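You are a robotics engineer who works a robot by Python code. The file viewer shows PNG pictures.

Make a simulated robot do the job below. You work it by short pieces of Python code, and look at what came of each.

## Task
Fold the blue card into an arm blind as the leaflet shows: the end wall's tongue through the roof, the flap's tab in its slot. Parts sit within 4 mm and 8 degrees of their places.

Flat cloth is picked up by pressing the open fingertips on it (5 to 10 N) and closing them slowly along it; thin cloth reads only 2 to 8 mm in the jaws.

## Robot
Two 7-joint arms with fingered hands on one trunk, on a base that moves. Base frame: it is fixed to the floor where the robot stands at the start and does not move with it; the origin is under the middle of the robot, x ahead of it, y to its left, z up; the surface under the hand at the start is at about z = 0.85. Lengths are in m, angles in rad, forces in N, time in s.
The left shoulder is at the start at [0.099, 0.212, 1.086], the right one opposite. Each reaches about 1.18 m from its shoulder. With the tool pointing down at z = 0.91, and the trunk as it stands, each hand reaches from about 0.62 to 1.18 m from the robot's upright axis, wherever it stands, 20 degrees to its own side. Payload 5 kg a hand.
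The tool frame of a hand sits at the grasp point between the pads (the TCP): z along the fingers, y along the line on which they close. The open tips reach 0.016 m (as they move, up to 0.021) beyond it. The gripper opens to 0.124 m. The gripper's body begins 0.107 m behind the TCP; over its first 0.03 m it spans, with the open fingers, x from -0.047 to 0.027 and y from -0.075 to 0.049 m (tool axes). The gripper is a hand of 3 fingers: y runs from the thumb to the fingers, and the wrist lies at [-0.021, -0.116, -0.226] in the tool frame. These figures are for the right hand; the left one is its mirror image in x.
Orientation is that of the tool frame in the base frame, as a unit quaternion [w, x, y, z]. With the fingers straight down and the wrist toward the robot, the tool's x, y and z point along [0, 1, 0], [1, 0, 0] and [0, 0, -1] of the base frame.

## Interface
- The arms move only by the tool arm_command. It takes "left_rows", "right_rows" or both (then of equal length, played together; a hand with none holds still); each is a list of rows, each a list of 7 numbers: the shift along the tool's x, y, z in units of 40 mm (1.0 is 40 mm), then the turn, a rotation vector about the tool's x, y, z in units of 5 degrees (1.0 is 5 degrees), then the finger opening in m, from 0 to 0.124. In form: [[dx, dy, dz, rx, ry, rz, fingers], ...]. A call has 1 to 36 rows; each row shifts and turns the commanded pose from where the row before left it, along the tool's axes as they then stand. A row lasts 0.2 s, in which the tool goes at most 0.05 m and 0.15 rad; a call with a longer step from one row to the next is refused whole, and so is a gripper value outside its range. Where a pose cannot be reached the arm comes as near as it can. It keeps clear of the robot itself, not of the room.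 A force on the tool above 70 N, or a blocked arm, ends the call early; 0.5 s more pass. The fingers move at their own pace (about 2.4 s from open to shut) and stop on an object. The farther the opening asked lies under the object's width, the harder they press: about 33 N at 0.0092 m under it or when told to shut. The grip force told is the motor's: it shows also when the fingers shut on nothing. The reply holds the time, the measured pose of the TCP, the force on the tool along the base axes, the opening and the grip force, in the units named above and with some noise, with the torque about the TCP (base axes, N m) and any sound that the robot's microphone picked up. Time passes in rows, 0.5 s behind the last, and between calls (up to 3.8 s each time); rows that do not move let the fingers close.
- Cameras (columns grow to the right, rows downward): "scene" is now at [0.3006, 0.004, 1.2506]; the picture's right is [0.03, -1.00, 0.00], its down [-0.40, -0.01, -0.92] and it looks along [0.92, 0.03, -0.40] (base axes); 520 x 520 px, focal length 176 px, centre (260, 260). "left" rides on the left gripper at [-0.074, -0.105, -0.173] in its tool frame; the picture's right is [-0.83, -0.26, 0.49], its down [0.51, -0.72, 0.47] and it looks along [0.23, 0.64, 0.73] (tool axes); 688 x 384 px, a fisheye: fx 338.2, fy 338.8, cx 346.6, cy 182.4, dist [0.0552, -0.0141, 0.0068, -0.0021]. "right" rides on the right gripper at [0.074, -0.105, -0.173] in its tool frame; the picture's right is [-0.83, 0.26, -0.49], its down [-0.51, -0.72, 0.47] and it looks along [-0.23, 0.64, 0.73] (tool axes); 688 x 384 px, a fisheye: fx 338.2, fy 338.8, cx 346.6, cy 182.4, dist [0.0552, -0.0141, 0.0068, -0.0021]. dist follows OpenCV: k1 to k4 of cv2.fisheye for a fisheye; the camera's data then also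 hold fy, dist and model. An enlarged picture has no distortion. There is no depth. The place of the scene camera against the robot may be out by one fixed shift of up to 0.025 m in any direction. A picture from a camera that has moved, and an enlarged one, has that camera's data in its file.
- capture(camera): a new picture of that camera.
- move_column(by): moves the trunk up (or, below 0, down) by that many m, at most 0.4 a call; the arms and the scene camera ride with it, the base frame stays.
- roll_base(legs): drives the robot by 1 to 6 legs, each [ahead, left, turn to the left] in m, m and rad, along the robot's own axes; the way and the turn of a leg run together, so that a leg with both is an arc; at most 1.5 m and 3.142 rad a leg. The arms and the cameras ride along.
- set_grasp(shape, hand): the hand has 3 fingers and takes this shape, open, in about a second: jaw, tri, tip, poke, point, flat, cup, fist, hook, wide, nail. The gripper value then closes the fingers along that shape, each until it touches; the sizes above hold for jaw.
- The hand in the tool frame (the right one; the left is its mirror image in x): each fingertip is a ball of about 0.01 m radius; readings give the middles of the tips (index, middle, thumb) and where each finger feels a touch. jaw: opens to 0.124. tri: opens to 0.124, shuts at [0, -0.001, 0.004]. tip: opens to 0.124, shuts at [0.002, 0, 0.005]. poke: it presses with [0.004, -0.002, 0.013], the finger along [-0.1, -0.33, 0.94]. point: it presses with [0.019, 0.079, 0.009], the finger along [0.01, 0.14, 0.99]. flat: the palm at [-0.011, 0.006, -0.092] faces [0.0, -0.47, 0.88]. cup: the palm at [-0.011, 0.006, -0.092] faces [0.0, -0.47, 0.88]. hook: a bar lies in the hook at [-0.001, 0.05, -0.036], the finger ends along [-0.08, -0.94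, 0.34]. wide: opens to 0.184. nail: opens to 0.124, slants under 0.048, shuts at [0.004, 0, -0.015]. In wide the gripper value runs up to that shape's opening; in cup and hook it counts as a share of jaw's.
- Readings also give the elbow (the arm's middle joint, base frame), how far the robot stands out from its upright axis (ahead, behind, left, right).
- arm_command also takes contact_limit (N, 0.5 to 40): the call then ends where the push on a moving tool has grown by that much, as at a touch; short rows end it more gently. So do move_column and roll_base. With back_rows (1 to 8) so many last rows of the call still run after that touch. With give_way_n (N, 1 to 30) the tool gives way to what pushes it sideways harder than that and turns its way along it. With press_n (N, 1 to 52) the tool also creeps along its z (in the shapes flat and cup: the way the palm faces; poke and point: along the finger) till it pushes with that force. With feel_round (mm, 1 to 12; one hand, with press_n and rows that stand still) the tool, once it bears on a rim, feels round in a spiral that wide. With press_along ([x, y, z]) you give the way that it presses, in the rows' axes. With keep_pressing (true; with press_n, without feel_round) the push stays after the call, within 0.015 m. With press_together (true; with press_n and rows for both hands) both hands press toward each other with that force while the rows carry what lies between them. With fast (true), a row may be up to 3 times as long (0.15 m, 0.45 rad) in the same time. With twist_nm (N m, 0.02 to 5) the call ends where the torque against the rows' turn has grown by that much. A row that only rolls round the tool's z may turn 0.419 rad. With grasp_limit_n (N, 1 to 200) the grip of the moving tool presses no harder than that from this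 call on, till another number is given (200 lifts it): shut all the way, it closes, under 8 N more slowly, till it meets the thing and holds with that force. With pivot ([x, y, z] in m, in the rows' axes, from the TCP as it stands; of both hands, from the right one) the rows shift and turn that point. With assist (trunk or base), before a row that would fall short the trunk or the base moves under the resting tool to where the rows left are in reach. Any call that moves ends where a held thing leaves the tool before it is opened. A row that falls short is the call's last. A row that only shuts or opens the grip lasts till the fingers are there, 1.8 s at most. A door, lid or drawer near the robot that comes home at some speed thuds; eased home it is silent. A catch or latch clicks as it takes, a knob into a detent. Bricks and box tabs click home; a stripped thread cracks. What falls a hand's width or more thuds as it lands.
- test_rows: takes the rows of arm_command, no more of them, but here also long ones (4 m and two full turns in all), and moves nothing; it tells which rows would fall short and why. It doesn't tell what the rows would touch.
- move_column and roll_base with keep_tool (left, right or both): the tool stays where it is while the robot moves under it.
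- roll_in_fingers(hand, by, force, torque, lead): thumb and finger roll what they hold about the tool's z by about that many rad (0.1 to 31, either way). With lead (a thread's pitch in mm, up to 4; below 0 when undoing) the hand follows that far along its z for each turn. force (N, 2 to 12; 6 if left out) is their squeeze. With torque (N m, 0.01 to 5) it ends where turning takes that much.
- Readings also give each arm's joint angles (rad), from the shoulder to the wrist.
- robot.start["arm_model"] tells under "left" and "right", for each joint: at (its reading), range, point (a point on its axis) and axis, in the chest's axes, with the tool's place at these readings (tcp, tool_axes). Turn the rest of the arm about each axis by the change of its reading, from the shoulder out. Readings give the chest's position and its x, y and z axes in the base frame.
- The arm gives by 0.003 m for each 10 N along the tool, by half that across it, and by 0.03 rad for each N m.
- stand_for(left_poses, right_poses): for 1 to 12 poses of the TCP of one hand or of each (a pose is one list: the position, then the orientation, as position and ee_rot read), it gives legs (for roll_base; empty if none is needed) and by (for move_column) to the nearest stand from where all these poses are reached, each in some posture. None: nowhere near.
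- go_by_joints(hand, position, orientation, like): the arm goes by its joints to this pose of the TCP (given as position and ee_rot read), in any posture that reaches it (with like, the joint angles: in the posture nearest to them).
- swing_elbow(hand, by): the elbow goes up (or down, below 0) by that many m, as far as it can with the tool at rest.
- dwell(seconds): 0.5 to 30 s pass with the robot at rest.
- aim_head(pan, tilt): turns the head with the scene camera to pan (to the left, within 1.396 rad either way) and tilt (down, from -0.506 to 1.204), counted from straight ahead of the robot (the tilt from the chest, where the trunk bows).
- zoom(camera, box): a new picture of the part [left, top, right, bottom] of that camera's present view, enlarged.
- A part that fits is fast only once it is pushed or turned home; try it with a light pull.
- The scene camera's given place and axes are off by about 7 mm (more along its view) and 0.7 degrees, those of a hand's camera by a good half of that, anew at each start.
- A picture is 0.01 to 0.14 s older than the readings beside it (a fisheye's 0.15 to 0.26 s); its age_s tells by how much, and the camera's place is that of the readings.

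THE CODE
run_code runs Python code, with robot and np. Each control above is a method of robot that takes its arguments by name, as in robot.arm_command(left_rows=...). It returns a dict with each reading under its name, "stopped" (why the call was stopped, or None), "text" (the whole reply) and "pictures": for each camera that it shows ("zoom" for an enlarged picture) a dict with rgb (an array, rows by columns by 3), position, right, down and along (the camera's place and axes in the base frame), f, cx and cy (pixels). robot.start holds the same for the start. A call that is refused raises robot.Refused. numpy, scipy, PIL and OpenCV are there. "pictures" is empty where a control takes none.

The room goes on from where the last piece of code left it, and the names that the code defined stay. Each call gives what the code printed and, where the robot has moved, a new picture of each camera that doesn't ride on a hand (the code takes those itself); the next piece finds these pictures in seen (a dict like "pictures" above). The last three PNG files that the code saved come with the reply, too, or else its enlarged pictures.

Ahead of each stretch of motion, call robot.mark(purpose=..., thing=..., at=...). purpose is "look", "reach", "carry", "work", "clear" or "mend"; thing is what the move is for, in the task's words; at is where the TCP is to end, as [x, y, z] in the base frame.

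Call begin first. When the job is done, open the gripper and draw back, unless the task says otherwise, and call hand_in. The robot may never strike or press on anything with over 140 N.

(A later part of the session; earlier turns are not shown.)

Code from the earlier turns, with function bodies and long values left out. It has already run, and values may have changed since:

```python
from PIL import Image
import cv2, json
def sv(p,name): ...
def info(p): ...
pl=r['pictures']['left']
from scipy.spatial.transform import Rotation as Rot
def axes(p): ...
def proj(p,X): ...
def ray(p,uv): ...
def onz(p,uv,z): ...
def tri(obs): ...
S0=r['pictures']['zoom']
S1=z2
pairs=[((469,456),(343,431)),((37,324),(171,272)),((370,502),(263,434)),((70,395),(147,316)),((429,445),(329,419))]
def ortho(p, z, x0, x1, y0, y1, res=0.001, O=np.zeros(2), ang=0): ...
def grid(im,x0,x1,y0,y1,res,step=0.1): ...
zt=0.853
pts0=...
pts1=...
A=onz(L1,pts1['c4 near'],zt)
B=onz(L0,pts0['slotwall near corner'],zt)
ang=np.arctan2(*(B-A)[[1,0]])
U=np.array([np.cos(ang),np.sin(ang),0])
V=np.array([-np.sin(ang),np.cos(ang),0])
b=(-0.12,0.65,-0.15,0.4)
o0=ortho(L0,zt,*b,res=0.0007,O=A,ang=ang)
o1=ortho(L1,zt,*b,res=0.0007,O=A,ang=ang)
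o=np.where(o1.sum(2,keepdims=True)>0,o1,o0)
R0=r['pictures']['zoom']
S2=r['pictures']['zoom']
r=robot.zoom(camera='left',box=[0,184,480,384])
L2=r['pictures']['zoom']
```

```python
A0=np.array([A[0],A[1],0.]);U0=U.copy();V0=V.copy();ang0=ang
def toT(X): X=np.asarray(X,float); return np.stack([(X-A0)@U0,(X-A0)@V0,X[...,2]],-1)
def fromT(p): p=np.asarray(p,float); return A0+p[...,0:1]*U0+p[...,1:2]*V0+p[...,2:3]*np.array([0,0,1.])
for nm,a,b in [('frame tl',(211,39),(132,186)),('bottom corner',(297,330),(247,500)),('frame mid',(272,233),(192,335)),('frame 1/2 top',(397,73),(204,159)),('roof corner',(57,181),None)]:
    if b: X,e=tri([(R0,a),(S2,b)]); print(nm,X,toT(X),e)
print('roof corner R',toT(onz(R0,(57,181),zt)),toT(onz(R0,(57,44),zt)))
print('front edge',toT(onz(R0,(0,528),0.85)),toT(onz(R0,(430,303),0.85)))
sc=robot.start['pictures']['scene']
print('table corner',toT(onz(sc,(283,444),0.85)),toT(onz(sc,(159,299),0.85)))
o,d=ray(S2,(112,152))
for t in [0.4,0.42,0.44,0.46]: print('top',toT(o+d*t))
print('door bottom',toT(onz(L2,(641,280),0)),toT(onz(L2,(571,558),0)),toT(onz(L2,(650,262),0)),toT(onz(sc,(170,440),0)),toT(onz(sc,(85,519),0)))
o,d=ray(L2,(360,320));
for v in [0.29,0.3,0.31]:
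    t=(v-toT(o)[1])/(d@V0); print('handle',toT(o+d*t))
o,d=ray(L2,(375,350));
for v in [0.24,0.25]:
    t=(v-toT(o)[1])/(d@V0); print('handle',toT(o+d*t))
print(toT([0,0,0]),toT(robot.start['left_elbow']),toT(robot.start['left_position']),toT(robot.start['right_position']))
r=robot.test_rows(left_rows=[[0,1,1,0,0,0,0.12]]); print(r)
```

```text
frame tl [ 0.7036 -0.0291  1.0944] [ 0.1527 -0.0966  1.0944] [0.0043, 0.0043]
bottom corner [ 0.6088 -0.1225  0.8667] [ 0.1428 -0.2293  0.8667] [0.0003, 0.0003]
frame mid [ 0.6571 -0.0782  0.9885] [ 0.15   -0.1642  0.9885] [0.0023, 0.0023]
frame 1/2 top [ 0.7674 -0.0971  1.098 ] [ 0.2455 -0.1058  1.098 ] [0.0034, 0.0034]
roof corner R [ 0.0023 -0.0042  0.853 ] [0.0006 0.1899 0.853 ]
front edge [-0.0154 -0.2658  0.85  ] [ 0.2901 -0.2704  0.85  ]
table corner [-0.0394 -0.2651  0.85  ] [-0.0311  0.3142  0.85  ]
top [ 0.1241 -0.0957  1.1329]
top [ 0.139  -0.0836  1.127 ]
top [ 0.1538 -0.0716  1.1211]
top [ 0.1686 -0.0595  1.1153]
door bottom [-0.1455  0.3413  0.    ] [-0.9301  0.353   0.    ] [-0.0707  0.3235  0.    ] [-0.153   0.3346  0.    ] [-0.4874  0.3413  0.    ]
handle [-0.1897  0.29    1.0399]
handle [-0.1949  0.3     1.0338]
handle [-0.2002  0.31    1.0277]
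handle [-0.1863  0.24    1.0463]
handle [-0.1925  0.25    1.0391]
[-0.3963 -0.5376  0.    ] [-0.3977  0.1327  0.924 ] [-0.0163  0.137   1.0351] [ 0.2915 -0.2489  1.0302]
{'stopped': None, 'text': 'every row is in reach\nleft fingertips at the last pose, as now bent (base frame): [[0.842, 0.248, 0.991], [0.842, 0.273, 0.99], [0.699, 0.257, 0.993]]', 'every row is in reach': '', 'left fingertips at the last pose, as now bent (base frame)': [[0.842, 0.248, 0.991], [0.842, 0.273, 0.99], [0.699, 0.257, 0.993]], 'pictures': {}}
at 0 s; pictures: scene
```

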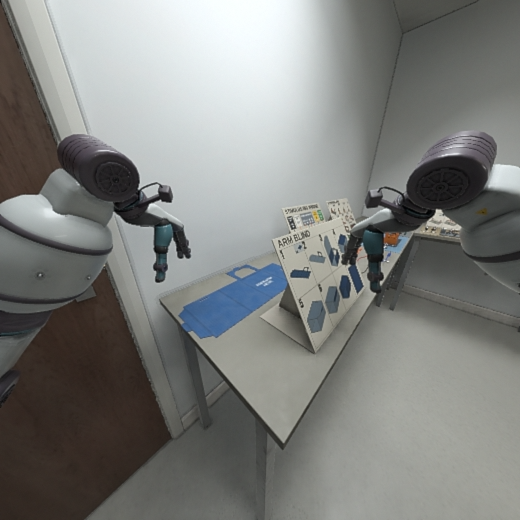

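```python
ST={'r':robot.start}
def upd(r):
    if 'left_position' in r: ST['r']=r
    return r
def q2R(q): return Rot.from_quat([q[1],q[2],q[3],q[0]]).as_matrix()
def R2q(R): q=Rot.from_matrix(R).as_quat(); return [float(q[3]),float(q[0]),float(q[1]),float(q[2])]
def pose(h): r=ST['r']; return np.array(r[h+'_position'],float),q2R(r[h+'_ee_rot'])
RT=np.c_[U0,V0,[0,0,1]]   # table axes in base
def Rz(d): return Rot.from_euler('z',d,degrees=True).as_matrix()
def Ry(d): return Rot.from_euler('y',d,degrees=True).as_matrix()
def Rx(d): return Rot.from_euler('x',d,degrees=True).as_matrix()
RDOWN=np.array([[0,1,0],[1,0,0],[0,0,-1.]]).T
def oriT(yaw,pitch=0,roll=0):
    # yaw in table frame; pitch: fingers swing forward from straight down; roll about the tool's z
    return RT@Rz(yaw)@Ry(-pitch)@RDOWN@Rz(roll)
def rows_from(p,R,way):
    rows=[]
    for p2,R2,g in way:
        d=R.T@(p2-p)/0.04; rv=np.degrees(Rot.from_matrix(R.T@R2).as_rotvec())/5
        rows.append([float(x) for x in (*d,*rv,g)]); p,R=p2,R2
    return rows
from scipy.interpolate import CubicSpline,PchipInterpolator
from scipy.spatial.transform import RotationSpline,Slerp
def path(keys,n=None,v=0.035,w=0.11,ease=True,smooth=True):
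    # keys: list of (p,R,g), first is the start; returns the poses after the start
    P=np.array([k[0] for k in keys]);Rs=Rot.from_matrix([k[1] for k in keys]);G=np.array([k[2] for k in keys],float)
    seg=[max(np.linalg.norm(P[i+1]-P[i])/v,(Rs[i].inv()*Rs[i+1]).magnitude()/w,1e-3) for i in range(len(keys)-1)]
    s=np.r_[0,np.cumsum(seg)]
    if n is None: n=int(np.ceil(s[-1]+(1.5 if ease else 0)))
    n=max(n,1)
    if ease and n>=4:
        wt=np.ones(n); wt[0]=wt[-1]=0.45; wt[1]=min(wt[1],0.85); wt[-2]=min(wt[-2],0.85)
    else: wt=np.ones(n)
    t=np.clip(np.cumsum(wt)/wt.sum()*s[-1],0,s[-1])
    Pi=(PchipInterpolator(s,P)(t) if smooth and len(keys)>2 else np.stack([np.interp(t,s,P[:,j]) for j in range(3)],1))
    Ri=Slerp(s,Rs)(t).as_matrix(); Gi=np.interp(t,s,G)
    return [(Pi[i],Ri[i],float(Gi[i])) for i in range(n)]
def show(r,hs=('left','right')):
    upd(r); print('t',r.get('time_s'),'stopped:',r.get('stopped'))
    for h in hs:
        print(h,'T',toT(r[h+'_position']),'F_T',RT.T@np.array(r[h+'_force']),'gap',r[h+'_finger_gap'],'elbowT',toT(r[h+'_elbow']),'q',r[h+'_joint angles'])
    known=('left_','right_','time_s','trunk travel','robot x','stands out','chest ','head pan')
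    for l in r['text'].split('\n'):
        if not l.startswith(known) or 'touch' in l or 'mean' in l: print('  |',l)
AM=robot.start['arm_model']
def chest(r=None):
    r=r or ST['r']; return np.array(r['chest position']),np.array(r['chest axes']).T
def fk(h,q,ch=None):
    m=AM[h]; c,C=ch or chest(); R=np.eye(3);t=np.zeros(3);pts=[];axs=[]
    for i in range(7):
        p=np.array(m['point'][i]);a=np.array(m['axis'][i]);a=a/np.linalg.norm(a)
        pts.append(c+C@(R@p+t));axs.append(C@R@a)
        Ri=Rot.from_rotvec(a*(q[i]-m['at'][i])).as_matrix(); t=t+R@(p-Ri@p); R=R@Ri
    return c+C@(R@np.array(m['tcp'])+t),C@R@np.array(m['tool_axes']).T,np.array(pts),np.array(axs)
def ik(h,p,R,q0,ch=None,it=100):
    q=np.array(q0,float);rg=np.array(AM[h]['range'])
    for _ in range(it):
        pp,RR,pts,axs=fk(h,q,ch); e=np.r_[p-pp,0.3*Rot.from_matrix(R@RR.T).as_rotvec()]
        if np.linalg.norm(e)<2e-4: break
        J=np.r_[np.cross(axs,pp-pts).T,0.3*axs.T]
        W=np.ones(7)
        for _ in range(3):
            dq=W*((J*W).T@np.linalg.solve((J*W)@(J*W).T+1e-4*np.eye(6),e))
            bad=((q>=rg[:,1]-1e-6)&(dq>0))|((q<=rg[:,0]+1e-6)&(dq<0))
            if not bad.any(): break
            W[bad]=0
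        q=np.clip(q+dq*min(1,0.2/np.abs(dq).max()),rg[:,0],rg[:,1])
    return q,np.linalg.norm(e),pts
print(fk('left',robot.start['left_joint angles'])[:3])
# card frame helpers: pose (cu,cv,phi) of the floor centre in the table frame
FC=np.array([0.3145,0.0965])
def card2T(cp,ab):
    ab=np.asarray(ab,float); c,s=np.cos(np.radians(cp[2])),np.sin(np.radians(cp[2])); d=ab[...,:2]-FC
    return np.stack([cp[0]+c*d[...,0]-s*d[...,1],cp[1]+s*d[...,0]+c*d[...,1]],-1)
OUT=np.array([(0,0),(.4865,0),(.4865,.193),(.384,.193),(.384,.281),(.33,.281),(.329,.2905),(.302,.2905),(.301,.281),(.2475,.281),(.2475,.193),(0,.193),(0,.18),(-.0295,.163),(-.0295,.119),(-.043,.115),(-.043,.078),(-.0295,.074),(-.0295,.03),(0,.013)])
keys=[(0.3145,0.0965,0),(0.2,0.088,0),(0.11,0.082,6),(0.05,0.078,22),(0.02,0.07,45),(0.012,0.04,70),(0.012,-0.01,86),(0.012,-0.05,90)]
kk=np.array(keys); s=np.r_[0,np.cumsum(np.hypot(np.linalg.norm(np.diff(kk[:,:2],axis=0),axis=1),np.radians(np.diff(kk[:,2]))*0.2))]
cps=PchipInterpolator(s,kk)(np.linspace(0,s[-1],33))
im=np.full((900,1000,3),255,np.uint8)
def px(p): p=np.asarray(p); return np.stack([(0.4-p[...,1])*1000,(0.58-p[...,0])*900],-1).astype(np.int32)
cv2.polylines(im,[px([(0.6,0.3),(-0.038,0.3),(-0.047,-0.267),(0.6,-0.27)])],False,(0,0,0),2)
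LEAF=np.array([(0.555,-0.044),(0.14,-0.032),(0.136,-0.235),(0.55,-0.25)])
cv2.polylines(im,[px(LEAF)],True,(200,0,0),2)
for cp in cps[::3].tolist()+[cps[-1]]: cv2.polylines(im,[px(card2T(cp,OUT))],True,(0,80,200),1)
cv2.circle(im,tuple(px(np.array([-0.396,-0.5376])).tolist()),300,(0,150,0),1)
Image.fromarray(im).save('plan.png')
for cp in cps[::2]:
    o=card2T(cp,OUT); print(cp,'max v',o[:,1].max().round(3),'leaflet',round(min(-cv2.pointPolygonTest((o*1000).astype(np.float32),tuple((l*1000).tolist()),True) for l in LEAF),0),'robot',np.linalg.norm(o-[-0.396,-0.5376],axis=1).min().round(3))
```

```text
(array([0.7309, 0.2582, 1.0353]), array([[-0.0008,  1.    ,  0.0002],
       [ 1.    ,  0.0008,  0.0004],
       [ 0.0004,  0.0002, -1.    ]]), array([[0.0993, 0.1281, 1.0855],
       [0.0993, 0.2119, 1.0855],
       [0.1947, 0.3031, 1.029 ],
       [0.4417, 0.505 , 0.9212],
       [0.5191, 0.4436, 1.0284],
       [0.6151, 0.2793, 1.2608],
       [0.6481, 0.2794, 1.2169]]))
[0.3145 0.0965 0.    ] max v 0.29 leaflet 32.0 robot 0.668
[0.2777 0.0937 0.    ] max v 0.288 leaflet 29.0 robot 0.644
[0.2412 0.0909 0.    ] max v 0.285 leaflet 26.0 robot 0.622
[0.205  0.0883 0.    ] max v 0.282 leaflet 24.0 robot 0.602
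[0.1682 0.0858 0.9194] max v 0.28 leaflet 21.0 robot 0.579
[0.1318 0.0834 3.6657] max v 0.278 leaflet 19.0 robot 0.551
[0.0998 0.0814 7.4703] max v 0.276 leaflet 21.0 robot 0.521
[ 0.0705  0.0797 14.372 ] max v 0.276 leaflet 29.0 robot 0.483
[ 0.0485  0.0778 22.7475] max v 0.275 leaflet 40.0 robot 0.448
[ 0.0326  0.0751 32.1568] max v 0.268 leaflet 51.0 robot 0.411
[ 0.0216  0.0713 42.3808] max v 0.259 leaflet 60.0 robot 0.389
[ 0.0165  0.0644 52.4444] max v 0.26 leaflet 60.0 robot 0.372
[ 0.013   0.0521 62.5954] max v 0.249 leaflet 55.0 robot 0.362
[ 0.012   0.0364 71.8159] max v 0.23 leaflet 46.0 robot 0.358
[ 0.012   0.0136 80.5302] max v 0.199 leaflet 37.0 robot 0.362
[ 0.012  -0.0147 86.7119] max v 0.163 leaflet 32.0 robot 0.364
[ 0.012 -0.05  90.   ] max v 0.122 leaflet 28.0 robot 0.356
at 0 s; pictures: plan.png
```

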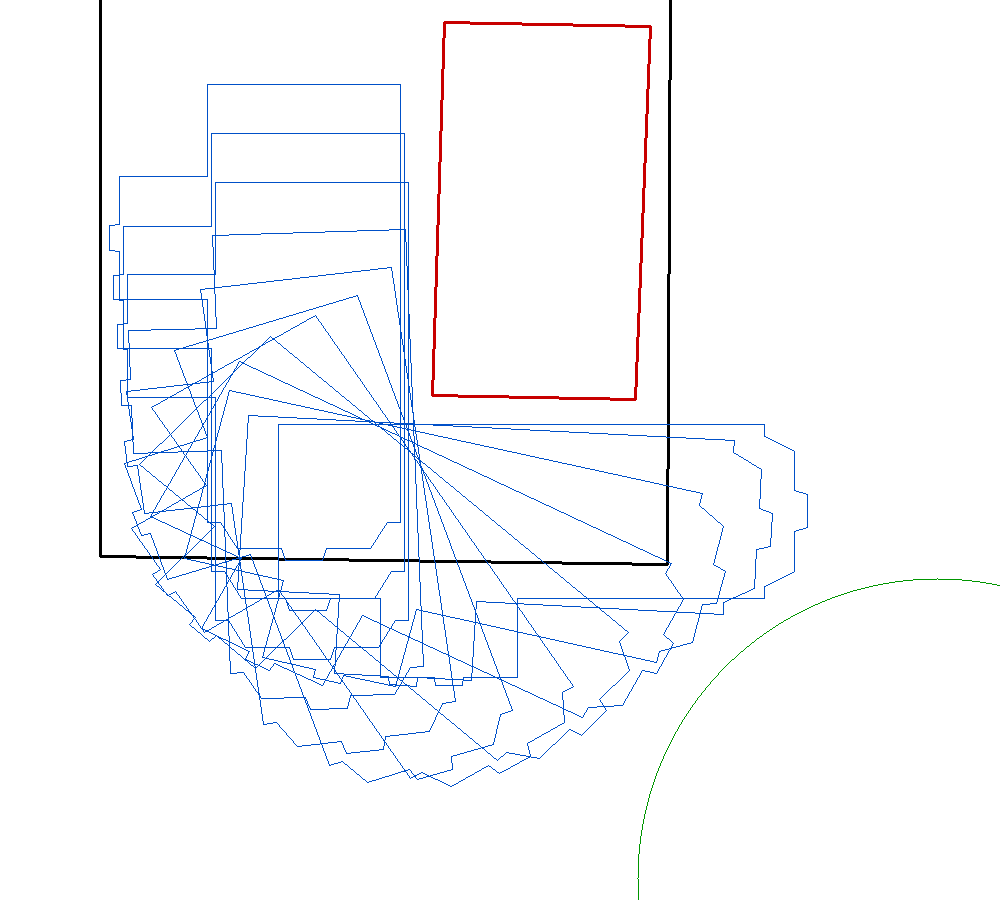

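```python
robot.mark(purpose='reach',thing='blue card',at=[float(x) for x in fromT([0.3145,0.085,0.87])])
r=robot.move_column(by=0.2,keep_tool='left'); show(r); print(r['text'])
```

```text
t 3.7 stopped: None
left T [-0.0151  0.1367  1.035 ] F_T [-0.4796  0.245   0.2   ] gap 0.1234 elbowT [-0.4982  0.0683  1.0355] q [1.126, 0.75, -0.494, 1.995, 0.693, -1.642, 0.642]
right T [ 0.2913 -0.2499  1.2302] F_T [-0.0372  0.4986 -0.5   ] gap 0.1237 elbowT [ 0.262 -0.731  1.244] q [1.768, 0.923, -0.922, 1.991, -2.032, 1.688, -2.264]
time_s: 3.7
left_position: [0.7307, 0.257, 1.035]
left_ee_rot: [-0.001, 0.707, 0.707, 0.0]
left_force: [-0.2, 0.5, 0.2]
left_wrist_torque: [0.02, 0.01, 0.01]
left_finger_gap: 0.1234
left_gripper_force: 0.1
left_shape: jaw
left_fingertips: [[-0.0097, 0.0713, 0.0047], [0.0163, 0.0714, 0.0055], [0.0002, -0.0719, 0.0023]]
left_joint angles: [1.126, 0.75, -0.494, 1.995, 0.693, -1.642, 0.642]
left_elbow: [0.3219, 0.5233, 1.0355]
right_position: [0.7071, -0.2357, 1.2302]
right_ee_rot: [-0.001, 0.707, 0.707, -0.001]
right_force: [0.3, 0.4, -0.5]
right_wrist_torque: [0.03, 0.01, 0.01]
right_finger_gap: 0.1237
right_gripper_force: 0.0
right_shape: jaw
right_fingertips: [[0.0089, 0.0712, 0.0038], [-0.016, 0.0721, 0.0051], [-0.0004, -0.0717, 0.0015]]
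right_joint angles: [1.768, 0.923, -0.922, 1.991, -2.032, 1.688, -2.264]
right_elbow: [0.3685, -0.5788, 1.244]
trunk travel left (down, up): [-0.475, 0.088]
robot x, y, heading: [0.002, 0.0022, 0.0]
stands out: [0.827, 0.26, 0.622, 0.67]
chest position: [0.0407, -0.0002, 1.2938]
chest axes: [[0.9213, 0.0, -0.3889], [0.0, 1.0, 0.0], [0.3889, 0.0, 0.9213]]
head pan, tilt: [0.033, 0.414]
at 4 s; pictures: scene
```

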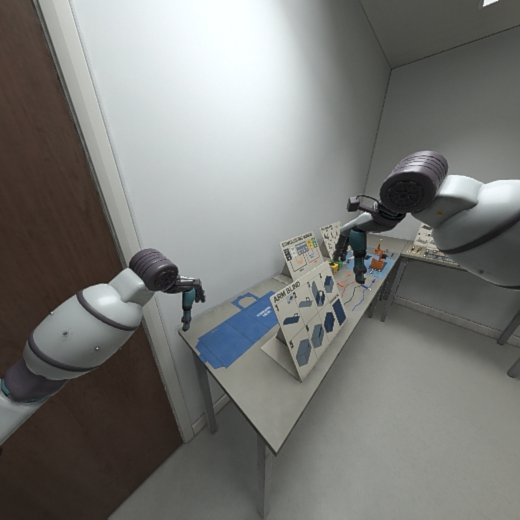

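```python
r=robot.zoom(camera='scene',box=[300,265,355,345]); sv(r['pictures']['zoom'],'z0.png')
r=robot.capture(camera='right'); pr=r['pictures']['right']
c=proj(pr,fromT(np.array([[0.33,-0.083,1.127],[0.56,-0.083,1.127],[0.56,-0.24,0.86],[0.33,-0.24,0.86]])));print(c)
r=robot.zoom(camera='right',box=[float(c[:,0].min()-5),float(max(0,c[:,1].min()-5)),float(c[:,0].max()+5),float(c[:,1].max()+5)]); sv(r['pictures']['zoom'],'z1.png')
HOLD=np.array([0.3145,0.083]); YAW0=-30
def dragpose(cp,z): return fromT(np.r_[card2T(cp,HOLD),z]),oriT(YAW0+cp[2])
p,R=pose('left'); g=0.085
p1,R1=dragpose(cps[0],0.895)
way=path([(p,R,0.1234),(p1,R1,g)])
way2=[(*dragpose(cp,0.872),g) for cp in cps[::2]]
print(len(way),robot.test_rows(left_rows=rows_from(p,R,way+way2))['text'])
q=ST['r']['left_joint angles']
for pp,RR,_ in way[::3]+way2[::2]:
    q,e,pts=ik('left',pp,RR,q); print(round(e,4),q,toT(pts[3]),toT(pts[5]))
```

```text
[[259.094  125.7075]
 [398.0947 109.6689]
 [355.0885 259.1301]
 [250.4494 306.7115]]
13 every row is in reach
left fingertips at the last pose, as now bent (base frame): [[0.709, 0.104, 0.869], [0.701, 0.128, 0.868], [0.571, 0.066, 0.871]]
0.0 [ 1.1349  0.7337 -0.5106  1.969   0.7009 -1.6142  0.5994] [-0.4902  0.0694  1.0349] [-0.1059  0.0794  1.2553]
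0.0 [ 1.1997  0.6302 -0.5982  1.7809  0.7946 -1.4489  0.306 ] [-0.4348  0.0624  1.0298] [-0.0368  0.1     1.2209]
0.0 [ 1.2879  0.4986 -0.6808  1.5179  0.9403 -1.3207 -0.0644] [-0.3633  0.0496  1.036 ] [0.0475 0.1238 1.1846]
0.0 [ 1.4018  0.3246 -0.7425  1.153   1.1137 -1.2597 -0.5129] [-0.2728  0.0233  1.0601] [0.1438 0.1459 1.1483]
0.0 [ 1.5367  0.1275 -0.7599  0.7069  1.2415 -1.2554 -0.9468] [-0.1802 -0.0196  1.109 ] [0.225  0.1595 1.1205]
0.0 [ 1.5241  0.1152 -0.76    0.6692  1.2424 -1.2293 -0.9802] [-0.1777 -0.0253  1.1033] [0.225  0.1595 1.0975]
0.0 [ 1.3806  0.2956 -0.7547  1.0534  1.2359 -1.2847 -0.8243] [-0.2653  0.0117  1.0493] [0.1516 0.1539 1.0975]
0.0 [ 1.2685  0.4406 -0.7283  1.3175  1.2437 -1.3075 -0.7221] [-0.3432  0.032   1.0206] [0.0777 0.1473 1.0975]
0.0 [ 1.154   0.5744 -0.6893  1.549   1.2047 -1.279  -0.5439] [-0.4206  0.0419  1.0034] [0.0029 0.1321 1.0975]
0.0 [ 1.0408  0.6747 -0.6473  1.75    1.0439 -1.2257 -0.2057] [-0.4847  0.0405  0.993 ] [-0.0584  0.1012  1.0975]
0.0001 [ 0.9554  0.6974 -0.6155  1.8932  0.7766 -1.2605  0.2141] [-0.5128  0.0284  0.9788] [-0.0869  0.0574  1.0975]
0.0 [ 0.9065  0.6381 -0.6105  1.9868  0.4891 -1.4239  0.5994] [-0.5032  0.0065  0.9537] [-0.0841  0.0015  1.0975]
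0.0 [ 0.8849  0.5333 -0.6438  2.047   0.2439 -1.6519  0.8929] [-0.471  -0.0236  0.9254] [-0.0647 -0.0645  1.0975]
0.0001 [ 0.8678  0.433  -0.7148  2.1064  0.08   -1.8391  1.0599] [-0.4398 -0.0564  0.902 ] [-0.0509 -0.1397  1.0975]
at 4 s; pictures: scene, z0.png, z1.png
```

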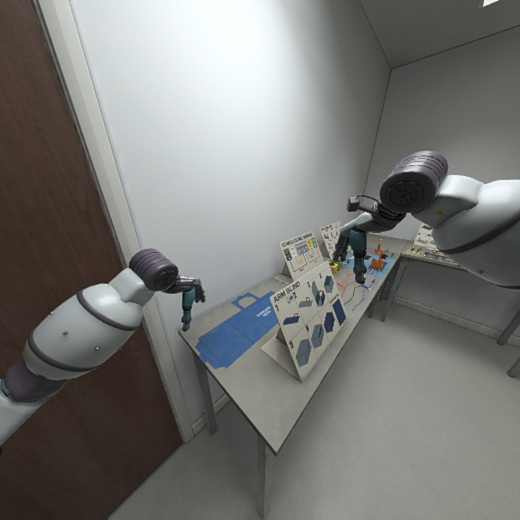

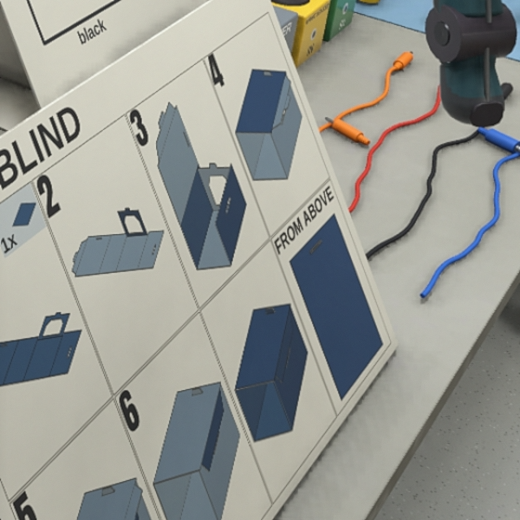

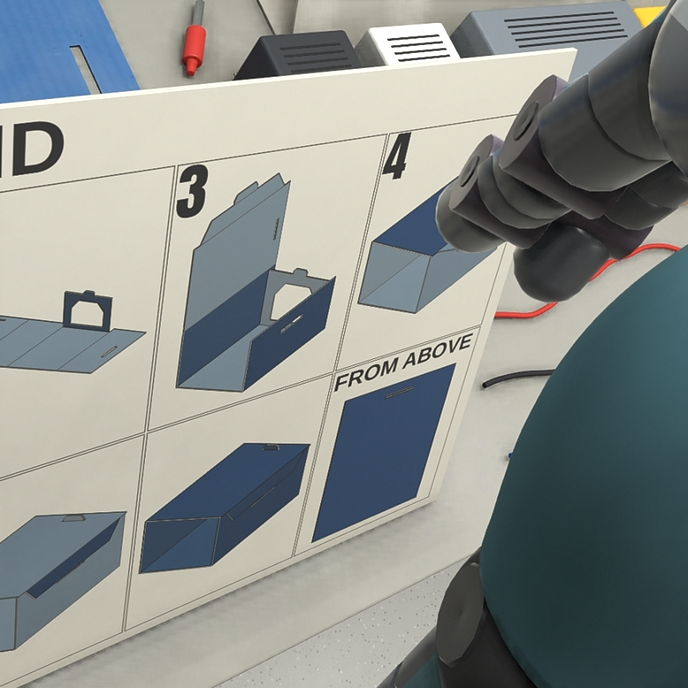

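```python
def mark(purpose,thing,pT): robot.mark(purpose=purpose,thing=thing,at=[float(x) for x in fromT(pT)])
def go(h,way,**kw):
    p,R=pose(h); r=robot.arm_command(**{h+'_rows':rows_from(p,R,way)},**kw); show(r,(h,)); return r
def tips(h,r=None):
    r=r or ST['r']; p=np.array(r[h+'_position']);R=q2R(r[h+'_ee_rot']); return p+np.array(r[h+'_fingertips'])@R.T
def cap(cam,name=None):
    p=robot.capture(camera=cam)['pictures'][cam]
    if name: sv(p,name)
    return p
def zoomat(cam,PT,name=None,pad=6):
    p=cap(cam); c=proj(p,fromT(np.array(PT,float))); H,W=np.asarray(p['rgb']).shape[:2]
    lo=np.maximum(c.min(0)-pad,0); hi=np.minimum(c.max(0)+pad,[W,H])
    z=robot.zoom(camera=cam,box=[float(lo[0]),float(lo[1]),float(hi[0]),float(hi[1])])['pictures']['zoom']
    if name: sv(z,name)
    return z
mark('reach','blue card',toT(p1))
r=go('left',way)
print(r['left_fingertips'],toT(tips('left')))
pl2=cap('left','l.png')
```

```text
t 6.8 stopped: None
left T [0.3147 0.0814 0.8953] F_T [-0.1887 -0.696  -0.8   ] gap 0.0791 elbowT [-0.1785 -0.0218  1.1027] q [1.524, 0.124, -0.726, 0.723, 1.211, -1.269, -0.944]
  | left joints allow a turn about the tool's z of: [0.175, -2.618]
[[-0.008, 0.047, 0.0054], [0.0153, 0.0488, 0.0055], [-0.001, -0.0447, 0.0037]] [[0.3515 0.051  0.8901]
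 [0.3647 0.0702 0.89  ]
 [0.2755 0.1028 0.8914]]
at 7 s; pictures: scene, l.png
```

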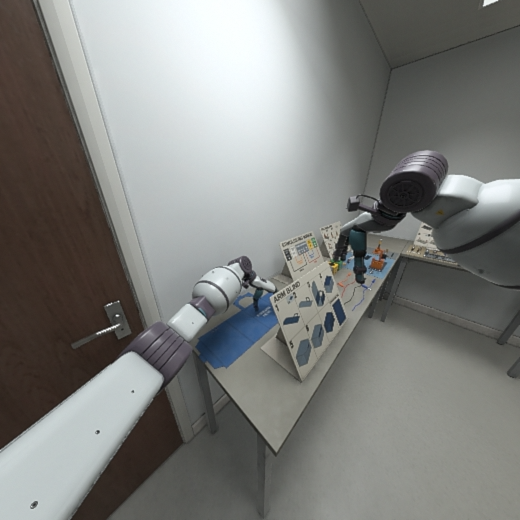

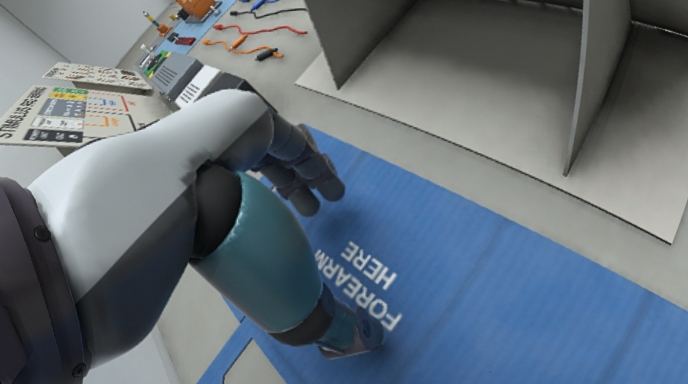

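```python
print(toT(onz(pl2,(670,243),0.854)),toT(onz(pl2,(296,84),0.854)))
p,R=pose('left')
PIT=-0.85
def dragpose(cp,z): return fromT(np.r_[card2T(cp,HOLD),z]),oriT(YAW0+cp[2],PIT)
pa,Ra=dragpose(cps[0],0.875); pb,_=dragpose(cps[0],0.858)
way=path([(p,R,g),(pa,Ra,g)],n=2)+path([(pa,Ra,g),(pb,Ra,g)],n=8,ease=False)
r=go('left',way,contact_limit=2.5)
print(r['text']); print(toT(tips('left')))
```

```text
[ 0.1466 -0.0294  0.854 ] [ 0.5514 -0.0417  0.854 ]
t 9.5 stopped: stopped in row 8 (left hand): the force on the tool changed by as much as was asked; the commanded pose now lies on the row's line, as far along as the tool got
left T [0.314  0.0835 0.8687] F_T [-0.7436 -0.5168  2.4   ] gap 0.0863 elbowT [-0.1708 -0.0294  1.1024] q [1.524, 0.099, -0.728, 0.648, 1.203, -1.246, -0.99]
  | left_touch: [-, [0.0122, 0.0528, 0.016], -]
  | left joints allow a turn about the tool's z of: [0.175, -2.443]
  | stopped in row 8 (left hand): the force on the tool changed by as much as was asked; the commanded pose now lies on the row's line, as far along as the tool got
time_s: 9.5
left_position: [0.9436, 0.0004, 0.8687]
left_ee_rot: [-0.008, 0.987, 0.163, -0.002]
left_force: [-0.9, 0.1, 2.4]
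left_wrist_torque: [-0.07, -0.05, -0.03]
left_finger_gap: 0.0863
left_gripper_force: 0.0
left_shape: jaw
left_fingertips: [[-0.008, 0.0524, 0.0049], [0.0147, 0.0522, 0.0047], [0.0008, -0.0532, 0.0037]]
left_touch: [-, [0.0122, 0.0528, 0.016], -]
left_joint angles: [1.524, 0.099, -0.728, 0.648, 1.203, -1.246, -0.99]
left_elbow: [0.5042, 0.2343, 1.1024]
right_position: [0.7075, -0.2362, 1.2313]
right_ee_rot: [0.0, 0.707, 0.707, -0.001]
right_force: [0.6, 0.3, -0.1]
right_wrist_torque: [0.03, 0.0, 0.01]
right_finger_gap: 0.1237
right_gripper_force: 0.0
right_shape: jaw
right_fingertips: [[0.0089, 0.0712, 0.0038], [-0.016, 0.0721, 0.0051], [-0.0004, -0.0717, 0.0015]]
right_joint angles: [1.77, 0.922, -0.922, 1.991, -2.032, 1.688, -2.264]
right_elbow: [0.3678, -0.5767, 1.2431]
left joints allow a turn about the tool's z of: [0.175, -2.443]
trunk travel left (down, up): [-0.476, 0.088]
robot x, y, heading: [0.002, 0.0022, 0.0]
stands out: [1.0, 0.26, 0.327, 0.67]
chest position: [0.0405, -0.0002, 1.2938]
chest axes: [[0.9214, 0.0, -0.3887], [0.0, 1.0, 0.0], [0.3887, 0.0, 0.9214]]
head pan, tilt: [0.033, 0.414]
stopped in row 8 (left hand): the force on the tool changed by as much as was asked; the commanded pose now lies on the row's line, as far along as the tool got
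[[0.3553 0.0504 0.863 ]
 [0.3665 0.0701 0.8631]
 [0.2684 0.1109 0.8659]]
at 10 s; pictures: scene
```

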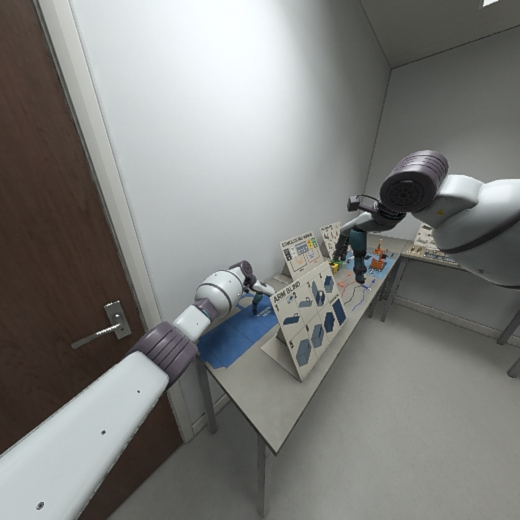

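```python
PIT=0.7
p,R=pose('left')
pa,Ra=dragpose(cps[0],p[2]-0.001)
mark('work','blue card',np.r_[card2T(cps[14],HOLD),0.868])
way=path([(p,R,g),(pa,Ra,g)],n=2)+[(pa,Ra,g)]*3
r=go('left',way,press_n=6,keep_pressing=True)
print(r['left_wrist_torque'],toT(tips('left')))
```

```text
t 10.9 stopped: None
left T [0.3148 0.0828 0.8668] F_T [0.1705 1.4768 5.2   ] gap 0.0862 elbowT [-0.1745 -0.028   1.0955] q [1.511, 0.105, -0.717, 0.661, 1.21, -1.236, -0.998]
  | left_mean force: [0.35, 0.09, 5.01]
  | left_touch: [-, [0.0114, 0.051, 0.0161], [-0.0046, -0.0608, 0.0151]]
  | right_mean force: [-0.11, 0.1, -0.03]
  | left joints allow a turn about the tool's z of: [0.175, -2.618]
[0.04, -0.02, 0.08] [[0.3562 0.0496 0.8623]
 [0.368  0.0705 0.8617]
 [0.2679 0.1098 0.8621]]
at 11 s; pictures: scene
```

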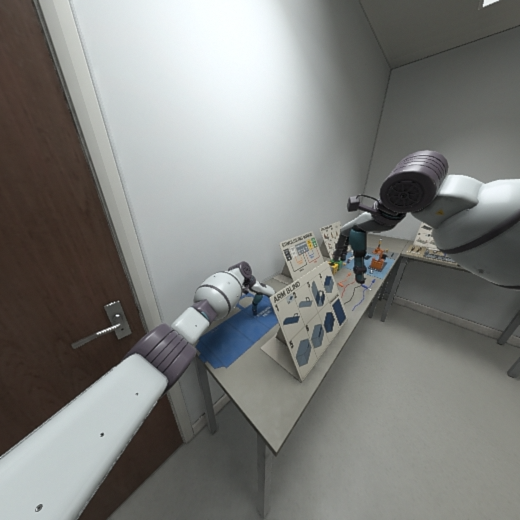

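```python
p,R=pose('left')
keys_=[(p,R,g)]+[(*dragpose(cp,p[2]),g) for cp in cps[2:13:2]]
way=path(keys_,v=0.02)
print(len(way))
r=go('left',way,press_n=6,keep_pressing=True)
pl3=cap('left','l.png')
def draw(p,segs,col=(255,255,0)):
    im=np.ascontiguousarray(np.asarray(p['rgb']).astype(np.uint8)).copy()
    for sg in segs:
        sg=np.asarray(sg,float); pts=np.concatenate([np.linspace(sg[i],sg[i+1],8) for i in range(len(sg)-1)])
        cv2.polylines(im,[(proj(p,fromT(pts))*16).astype(np.int32)],False,col,1,cv2.LINE_AA,4)
    return im
def flat(cp,z=0.852): o=card2T(cp,np.r_[OUT,OUT[:1]]); return np.c_[o,np.full(len(o),z)]
Image.fromarray(draw(pl3,[flat(cps[12])])).save('l.png')
z=zoomat('scene',flat(cps[12]),pad=15); Image.fromarray(draw(z,[flat(cps[12])])).save('z0.png')
```

```text
13
t 14.1 stopped: None
left T [0.103  0.0694 0.8679] F_T [ 2.5485 -1.0933  6.7   ] gap 0.0821 elbowT [-0.4171  0.0291  0.9865] q [1.114, 0.538, -0.62, 1.548, 1.162, -1.311, -0.574]
  | left_touch: [-, [0.0105, 0.0513, 0.0162], [-0.005, -0.0574, 0.0148]]
  | left joints allow a turn about the tool's z of: [2.618, -2.793]
at 14 s; pictures: scene, l.png, z0.png
```

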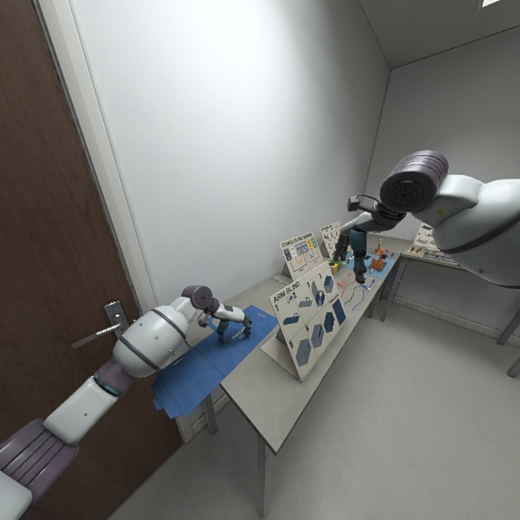

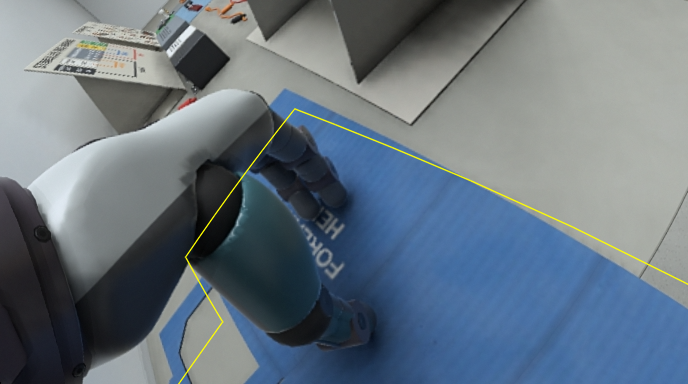

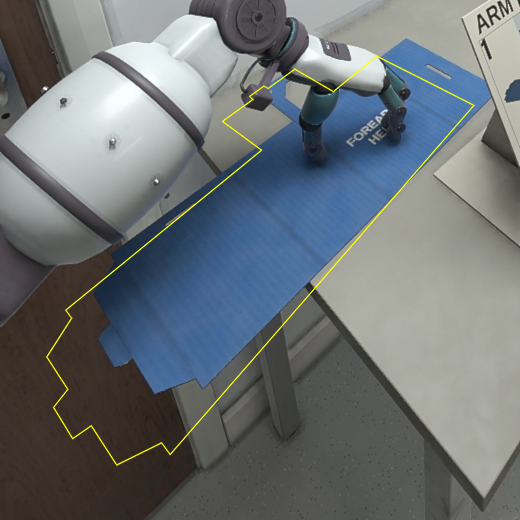

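```python
b=(-0.25,0.4,-0.15,0.35)
S3=z
Image.fromarray(grid(ortho(pl3,0.852,*b,res=0.0008),*b,0.0008)).save('o1.png')
Image.fromarray(grid(ortho(S3,0.852,*b,res=0.0008),*b,0.0008)).save('o2.png')
def orthoT(p,b,z=0.852,res=0.0008,step=0.05): return grid(ortho(p,z,*b,res=res,O=A0,ang=ang0),*b,res,step)
Image.fromarray(orthoT(pl3,b)).save('o1.png')
Image.fromarray(orthoT(S3,b)).save('o2.png')
```

```text
at 14 s; pictures: o1.png, o2.png
```

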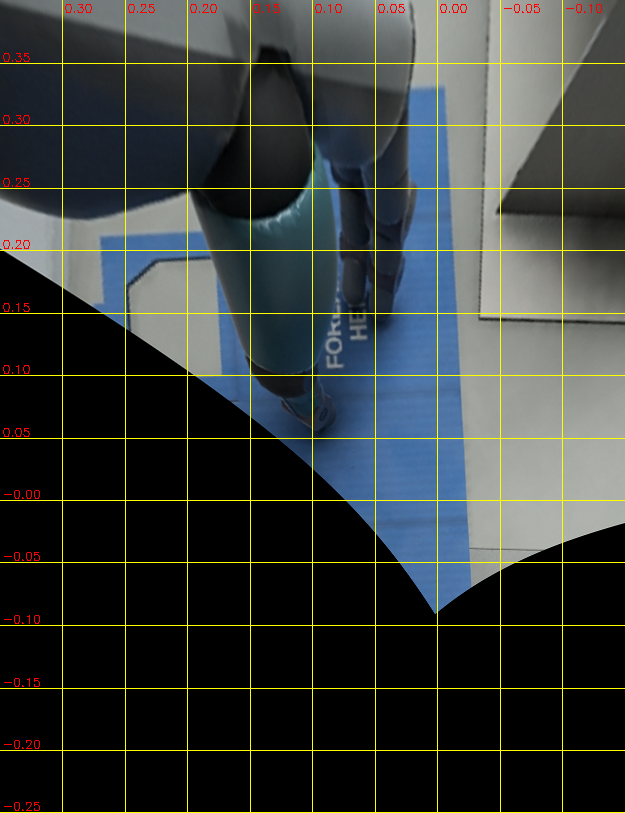

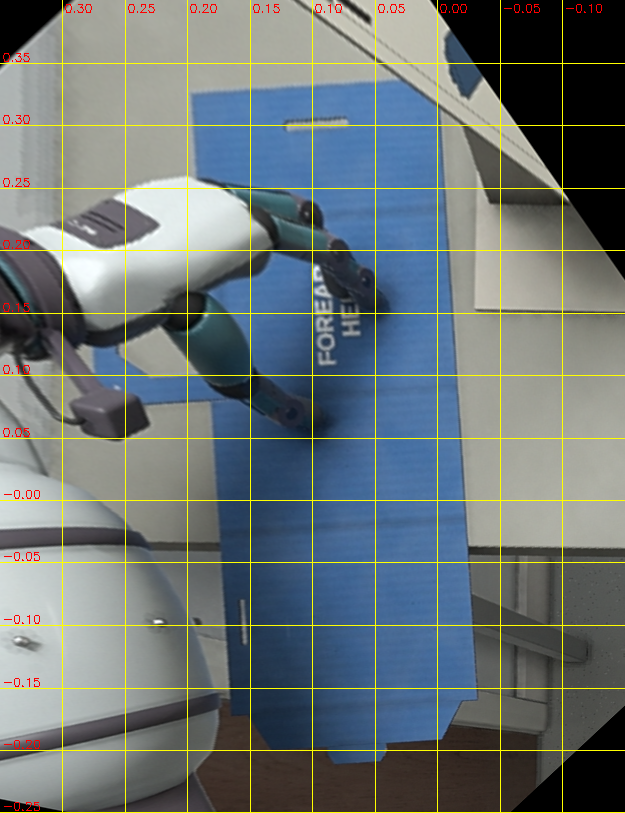

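```python
cpn=np.array([0.1527,0.080,3.3])
HOLD=np.array([0.332,0.083]); YAW0=-28; PIT=1.3; g=0.122
p,R=pose('left')
pa,Ra=dragpose(cpn,0.878); pb,_=dragpose(cpn,0.8685)
mark('mend','blue card',toT(pb))
way=[(p+[0,0,0.008],R,0.085)]+[(a,b,g) for a,b,_ in path([(p+[0,0,0.008],R,g),(pa,Ra,g)],n=4)]+[(pb,Ra,g)]
r=go('left',way)
p,R=pose('left')
r=go('left',[(p,R,g)]*5,press_n=9,keep_pressing=True)
print(r['left_fingertips'],r['left_wrist_torque'],toT(tips('left')))
pl3=cap('left'); Image.fromarray(draw(pl3,[flat(cpn)])).save('l.png')
```

```text
t 15.7 stopped: None
left T [0.1706 0.0669 0.8666] F_T [1.2136 0.1307 0.6   ] gap 0.1181 elbowT [-0.3498  0.0168  0.9959] q [1.206, 0.419, -0.649, 1.358, 1.168, -1.3, -0.653]
  | left_touch: [-, -, [-0.0001, -0.072, 0.0122]]
  | left joints allow a turn about the tool's z of: [2.269, -2.967]
t 17.3 stopped: None
left T [0.1689 0.0665 0.8652] F_T [-0.7228  1.8914  7.2   ] gap 0.1151 elbowT [-0.3489  0.0174  0.9983] q [1.203, 0.419, -0.648, 1.36, 1.166, -1.293, -0.658]
  | left_mean force: [-0.19, 0.9, 7.53]
  | left_touch: [-, [0.0146, 0.0738, 0.0148], [-0.0011, -0.075, 0.0109]]
  | right_mean force: [-0.14, -0.05, -0.01]
  | left joints allow a turn about the tool's z of: [2.269, -2.967]
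[[-0.0078, 0.0696, 0.0043], [0.0142, 0.0711, 0.0051], [-0.0006, -0.0722, 0.0028]] [0.04, -0.07, -0.03] [[0.2291 0.0305 0.8633]
 [0.2396 0.0499 0.8624]
 [0.103  0.0958 0.86  ]]
at 17 s; pictures: scene, l.png
```

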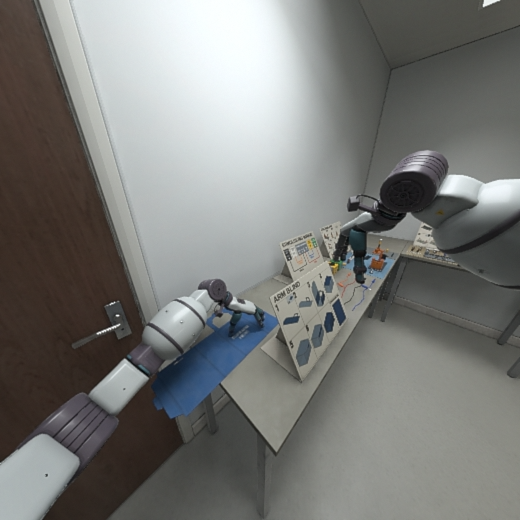

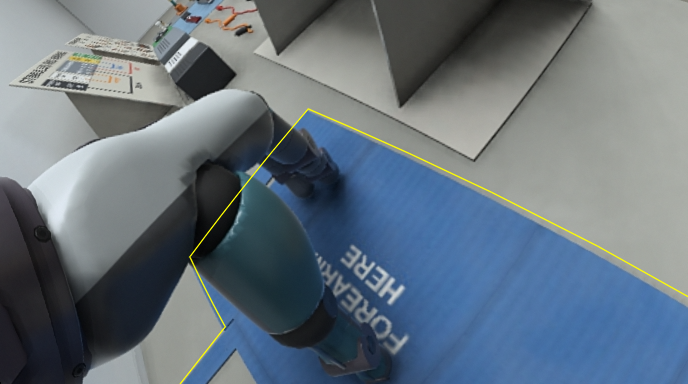

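```python
def mkcps(keys,n=30):
    kk=np.array(keys,float); s=np.r_[0,np.cumsum(np.hypot(np.linalg.norm(np.diff(kk[:,:2],axis=0),axis=1),np.radians(np.diff(kk[:,2]))*0.2))]
    return PchipInterpolator(s,kk)(np.linspace(0,s[-1],n))
def drag(keys,v=0.008,w=0.045,N=9):
    cc=mkcps(keys,12); p,R=pose('left')
    way=path([(p,R,g)]+[(*dragpose(cp,p[2]),g) for cp in cc[1:]],v=v,w=w); print(len(way))
    mark('work','blue card',toT(way[-1][0]))
    r=go('left',way,press_n=N,keep_pressing=True); print(r['left_wrist_torque'])
    return cc[-1]
cpe=drag([cpn,(0.10,0.082,9),(0.055,0.078,21),(0.035,0.075,32)])
pl3=cap('left'); Image.fromarray(draw(pl3,[flat(cpe)])).save('l.png')
S3=zoomat('scene',flat(cpe),pad=15); Image.fromarray(draw(S3,[flat(cpe)])).save('z0.png')
Image.fromarray(orthoT(S3,(-0.35,0.3,-0.3,0.35))).save('o2.png')
```

```text
18
t 21.5 stopped: None
left T [0.0576 0.0731 0.8656] F_T [ 2.4922 -0.8769  8.1   ] gap 0.1105 elbowT [-0.4813  0.0116  0.9579] q [0.956, 0.609, -0.541, 1.784, 0.855, -1.258, -0.047]
  | left_touch: [-, [0.0122, 0.0738, 0.0161], [-0.0059, -0.074, 0.0134]]
  | left joints allow a turn about the tool's z of: [3.142, -2.443]
[0.01, -0.05, -0.19]
at 22 s; pictures: scene, l.png, z0.png, o2.png
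```

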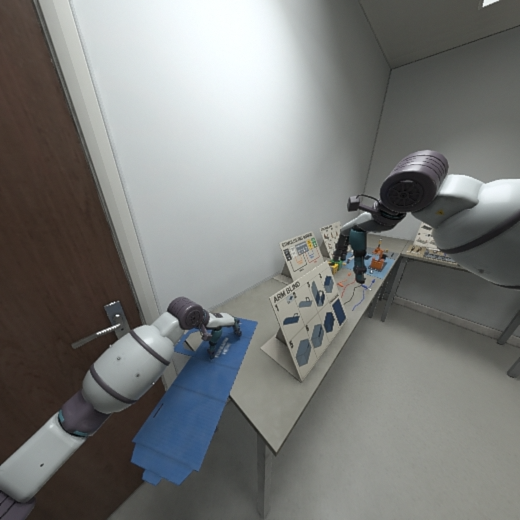

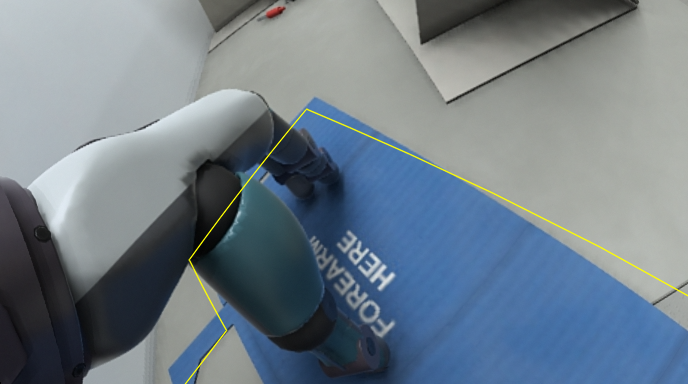

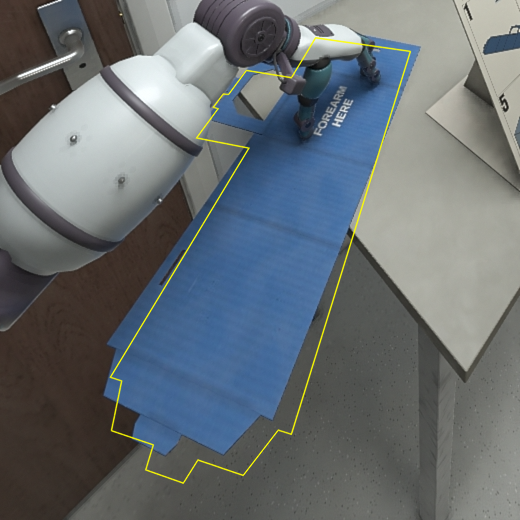

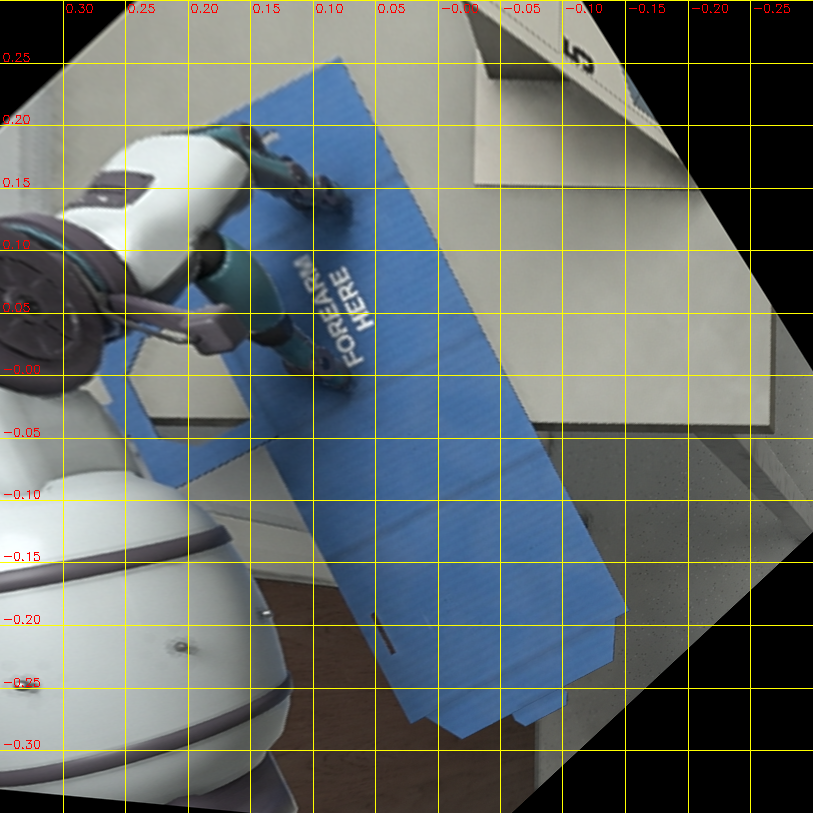

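```python
def rebase(cp):
    global HOLD,YAW0
    p,R=pose('left'); t=toT(p)[:2]-np.array(cp[:2]); HOLD=FC+Rz(-cp[2])[:2,:2]@t
    y=RT.T@R[:,1]; YAW0=np.degrees(np.arctan2(y[1],y[0]))-cp[2]; print('HOLD',HOLD,YAW0)
cpn=np.array([0.049,0.081,26.5]); rebase(cpn)
cpe=drag([cpn,(0.025,0.072,45),(0.014,0.05,66),(0.012,0.015,82),(0.012,-0.02,88)],v=0.008,w=0.045)
pl3=cap('left'); Image.fromarray(draw(pl3,[flat(cpe)])).save('l.png')
S3=zoomat('scene',flat(cpe),pad=15); Image.fromarray(draw(S3,[flat(cpe)])).save('z0.png')
Image.fromarray(orthoT(S3,(-0.3,0.25,-0.45,0.3))).save('o2.png')
```

```text
HOLD [0.3187 0.0856] -22.743157052171043
28
t 27.7 stopped: None
left T [ 0.0228 -0.014   0.8654] F_T [-0.5722  2.023  10.6   ] gap 0.1095 elbowT [-0.4336 -0.0974  0.8726] q [0.787, 0.344, -0.572, 2.063, -0.058, -1.827, 0.958]
  | left_touch: [-, [0.0118, 0.0726, 0.0161], [-0.0076, -0.0742, 0.0119]]
  | left joints allow a turn about the tool's z of: [4.538, -1.047]
[0.04, 0.08, -0.01]
at 28 s; pictures: scene, l.png, z0.png, o2.png
```

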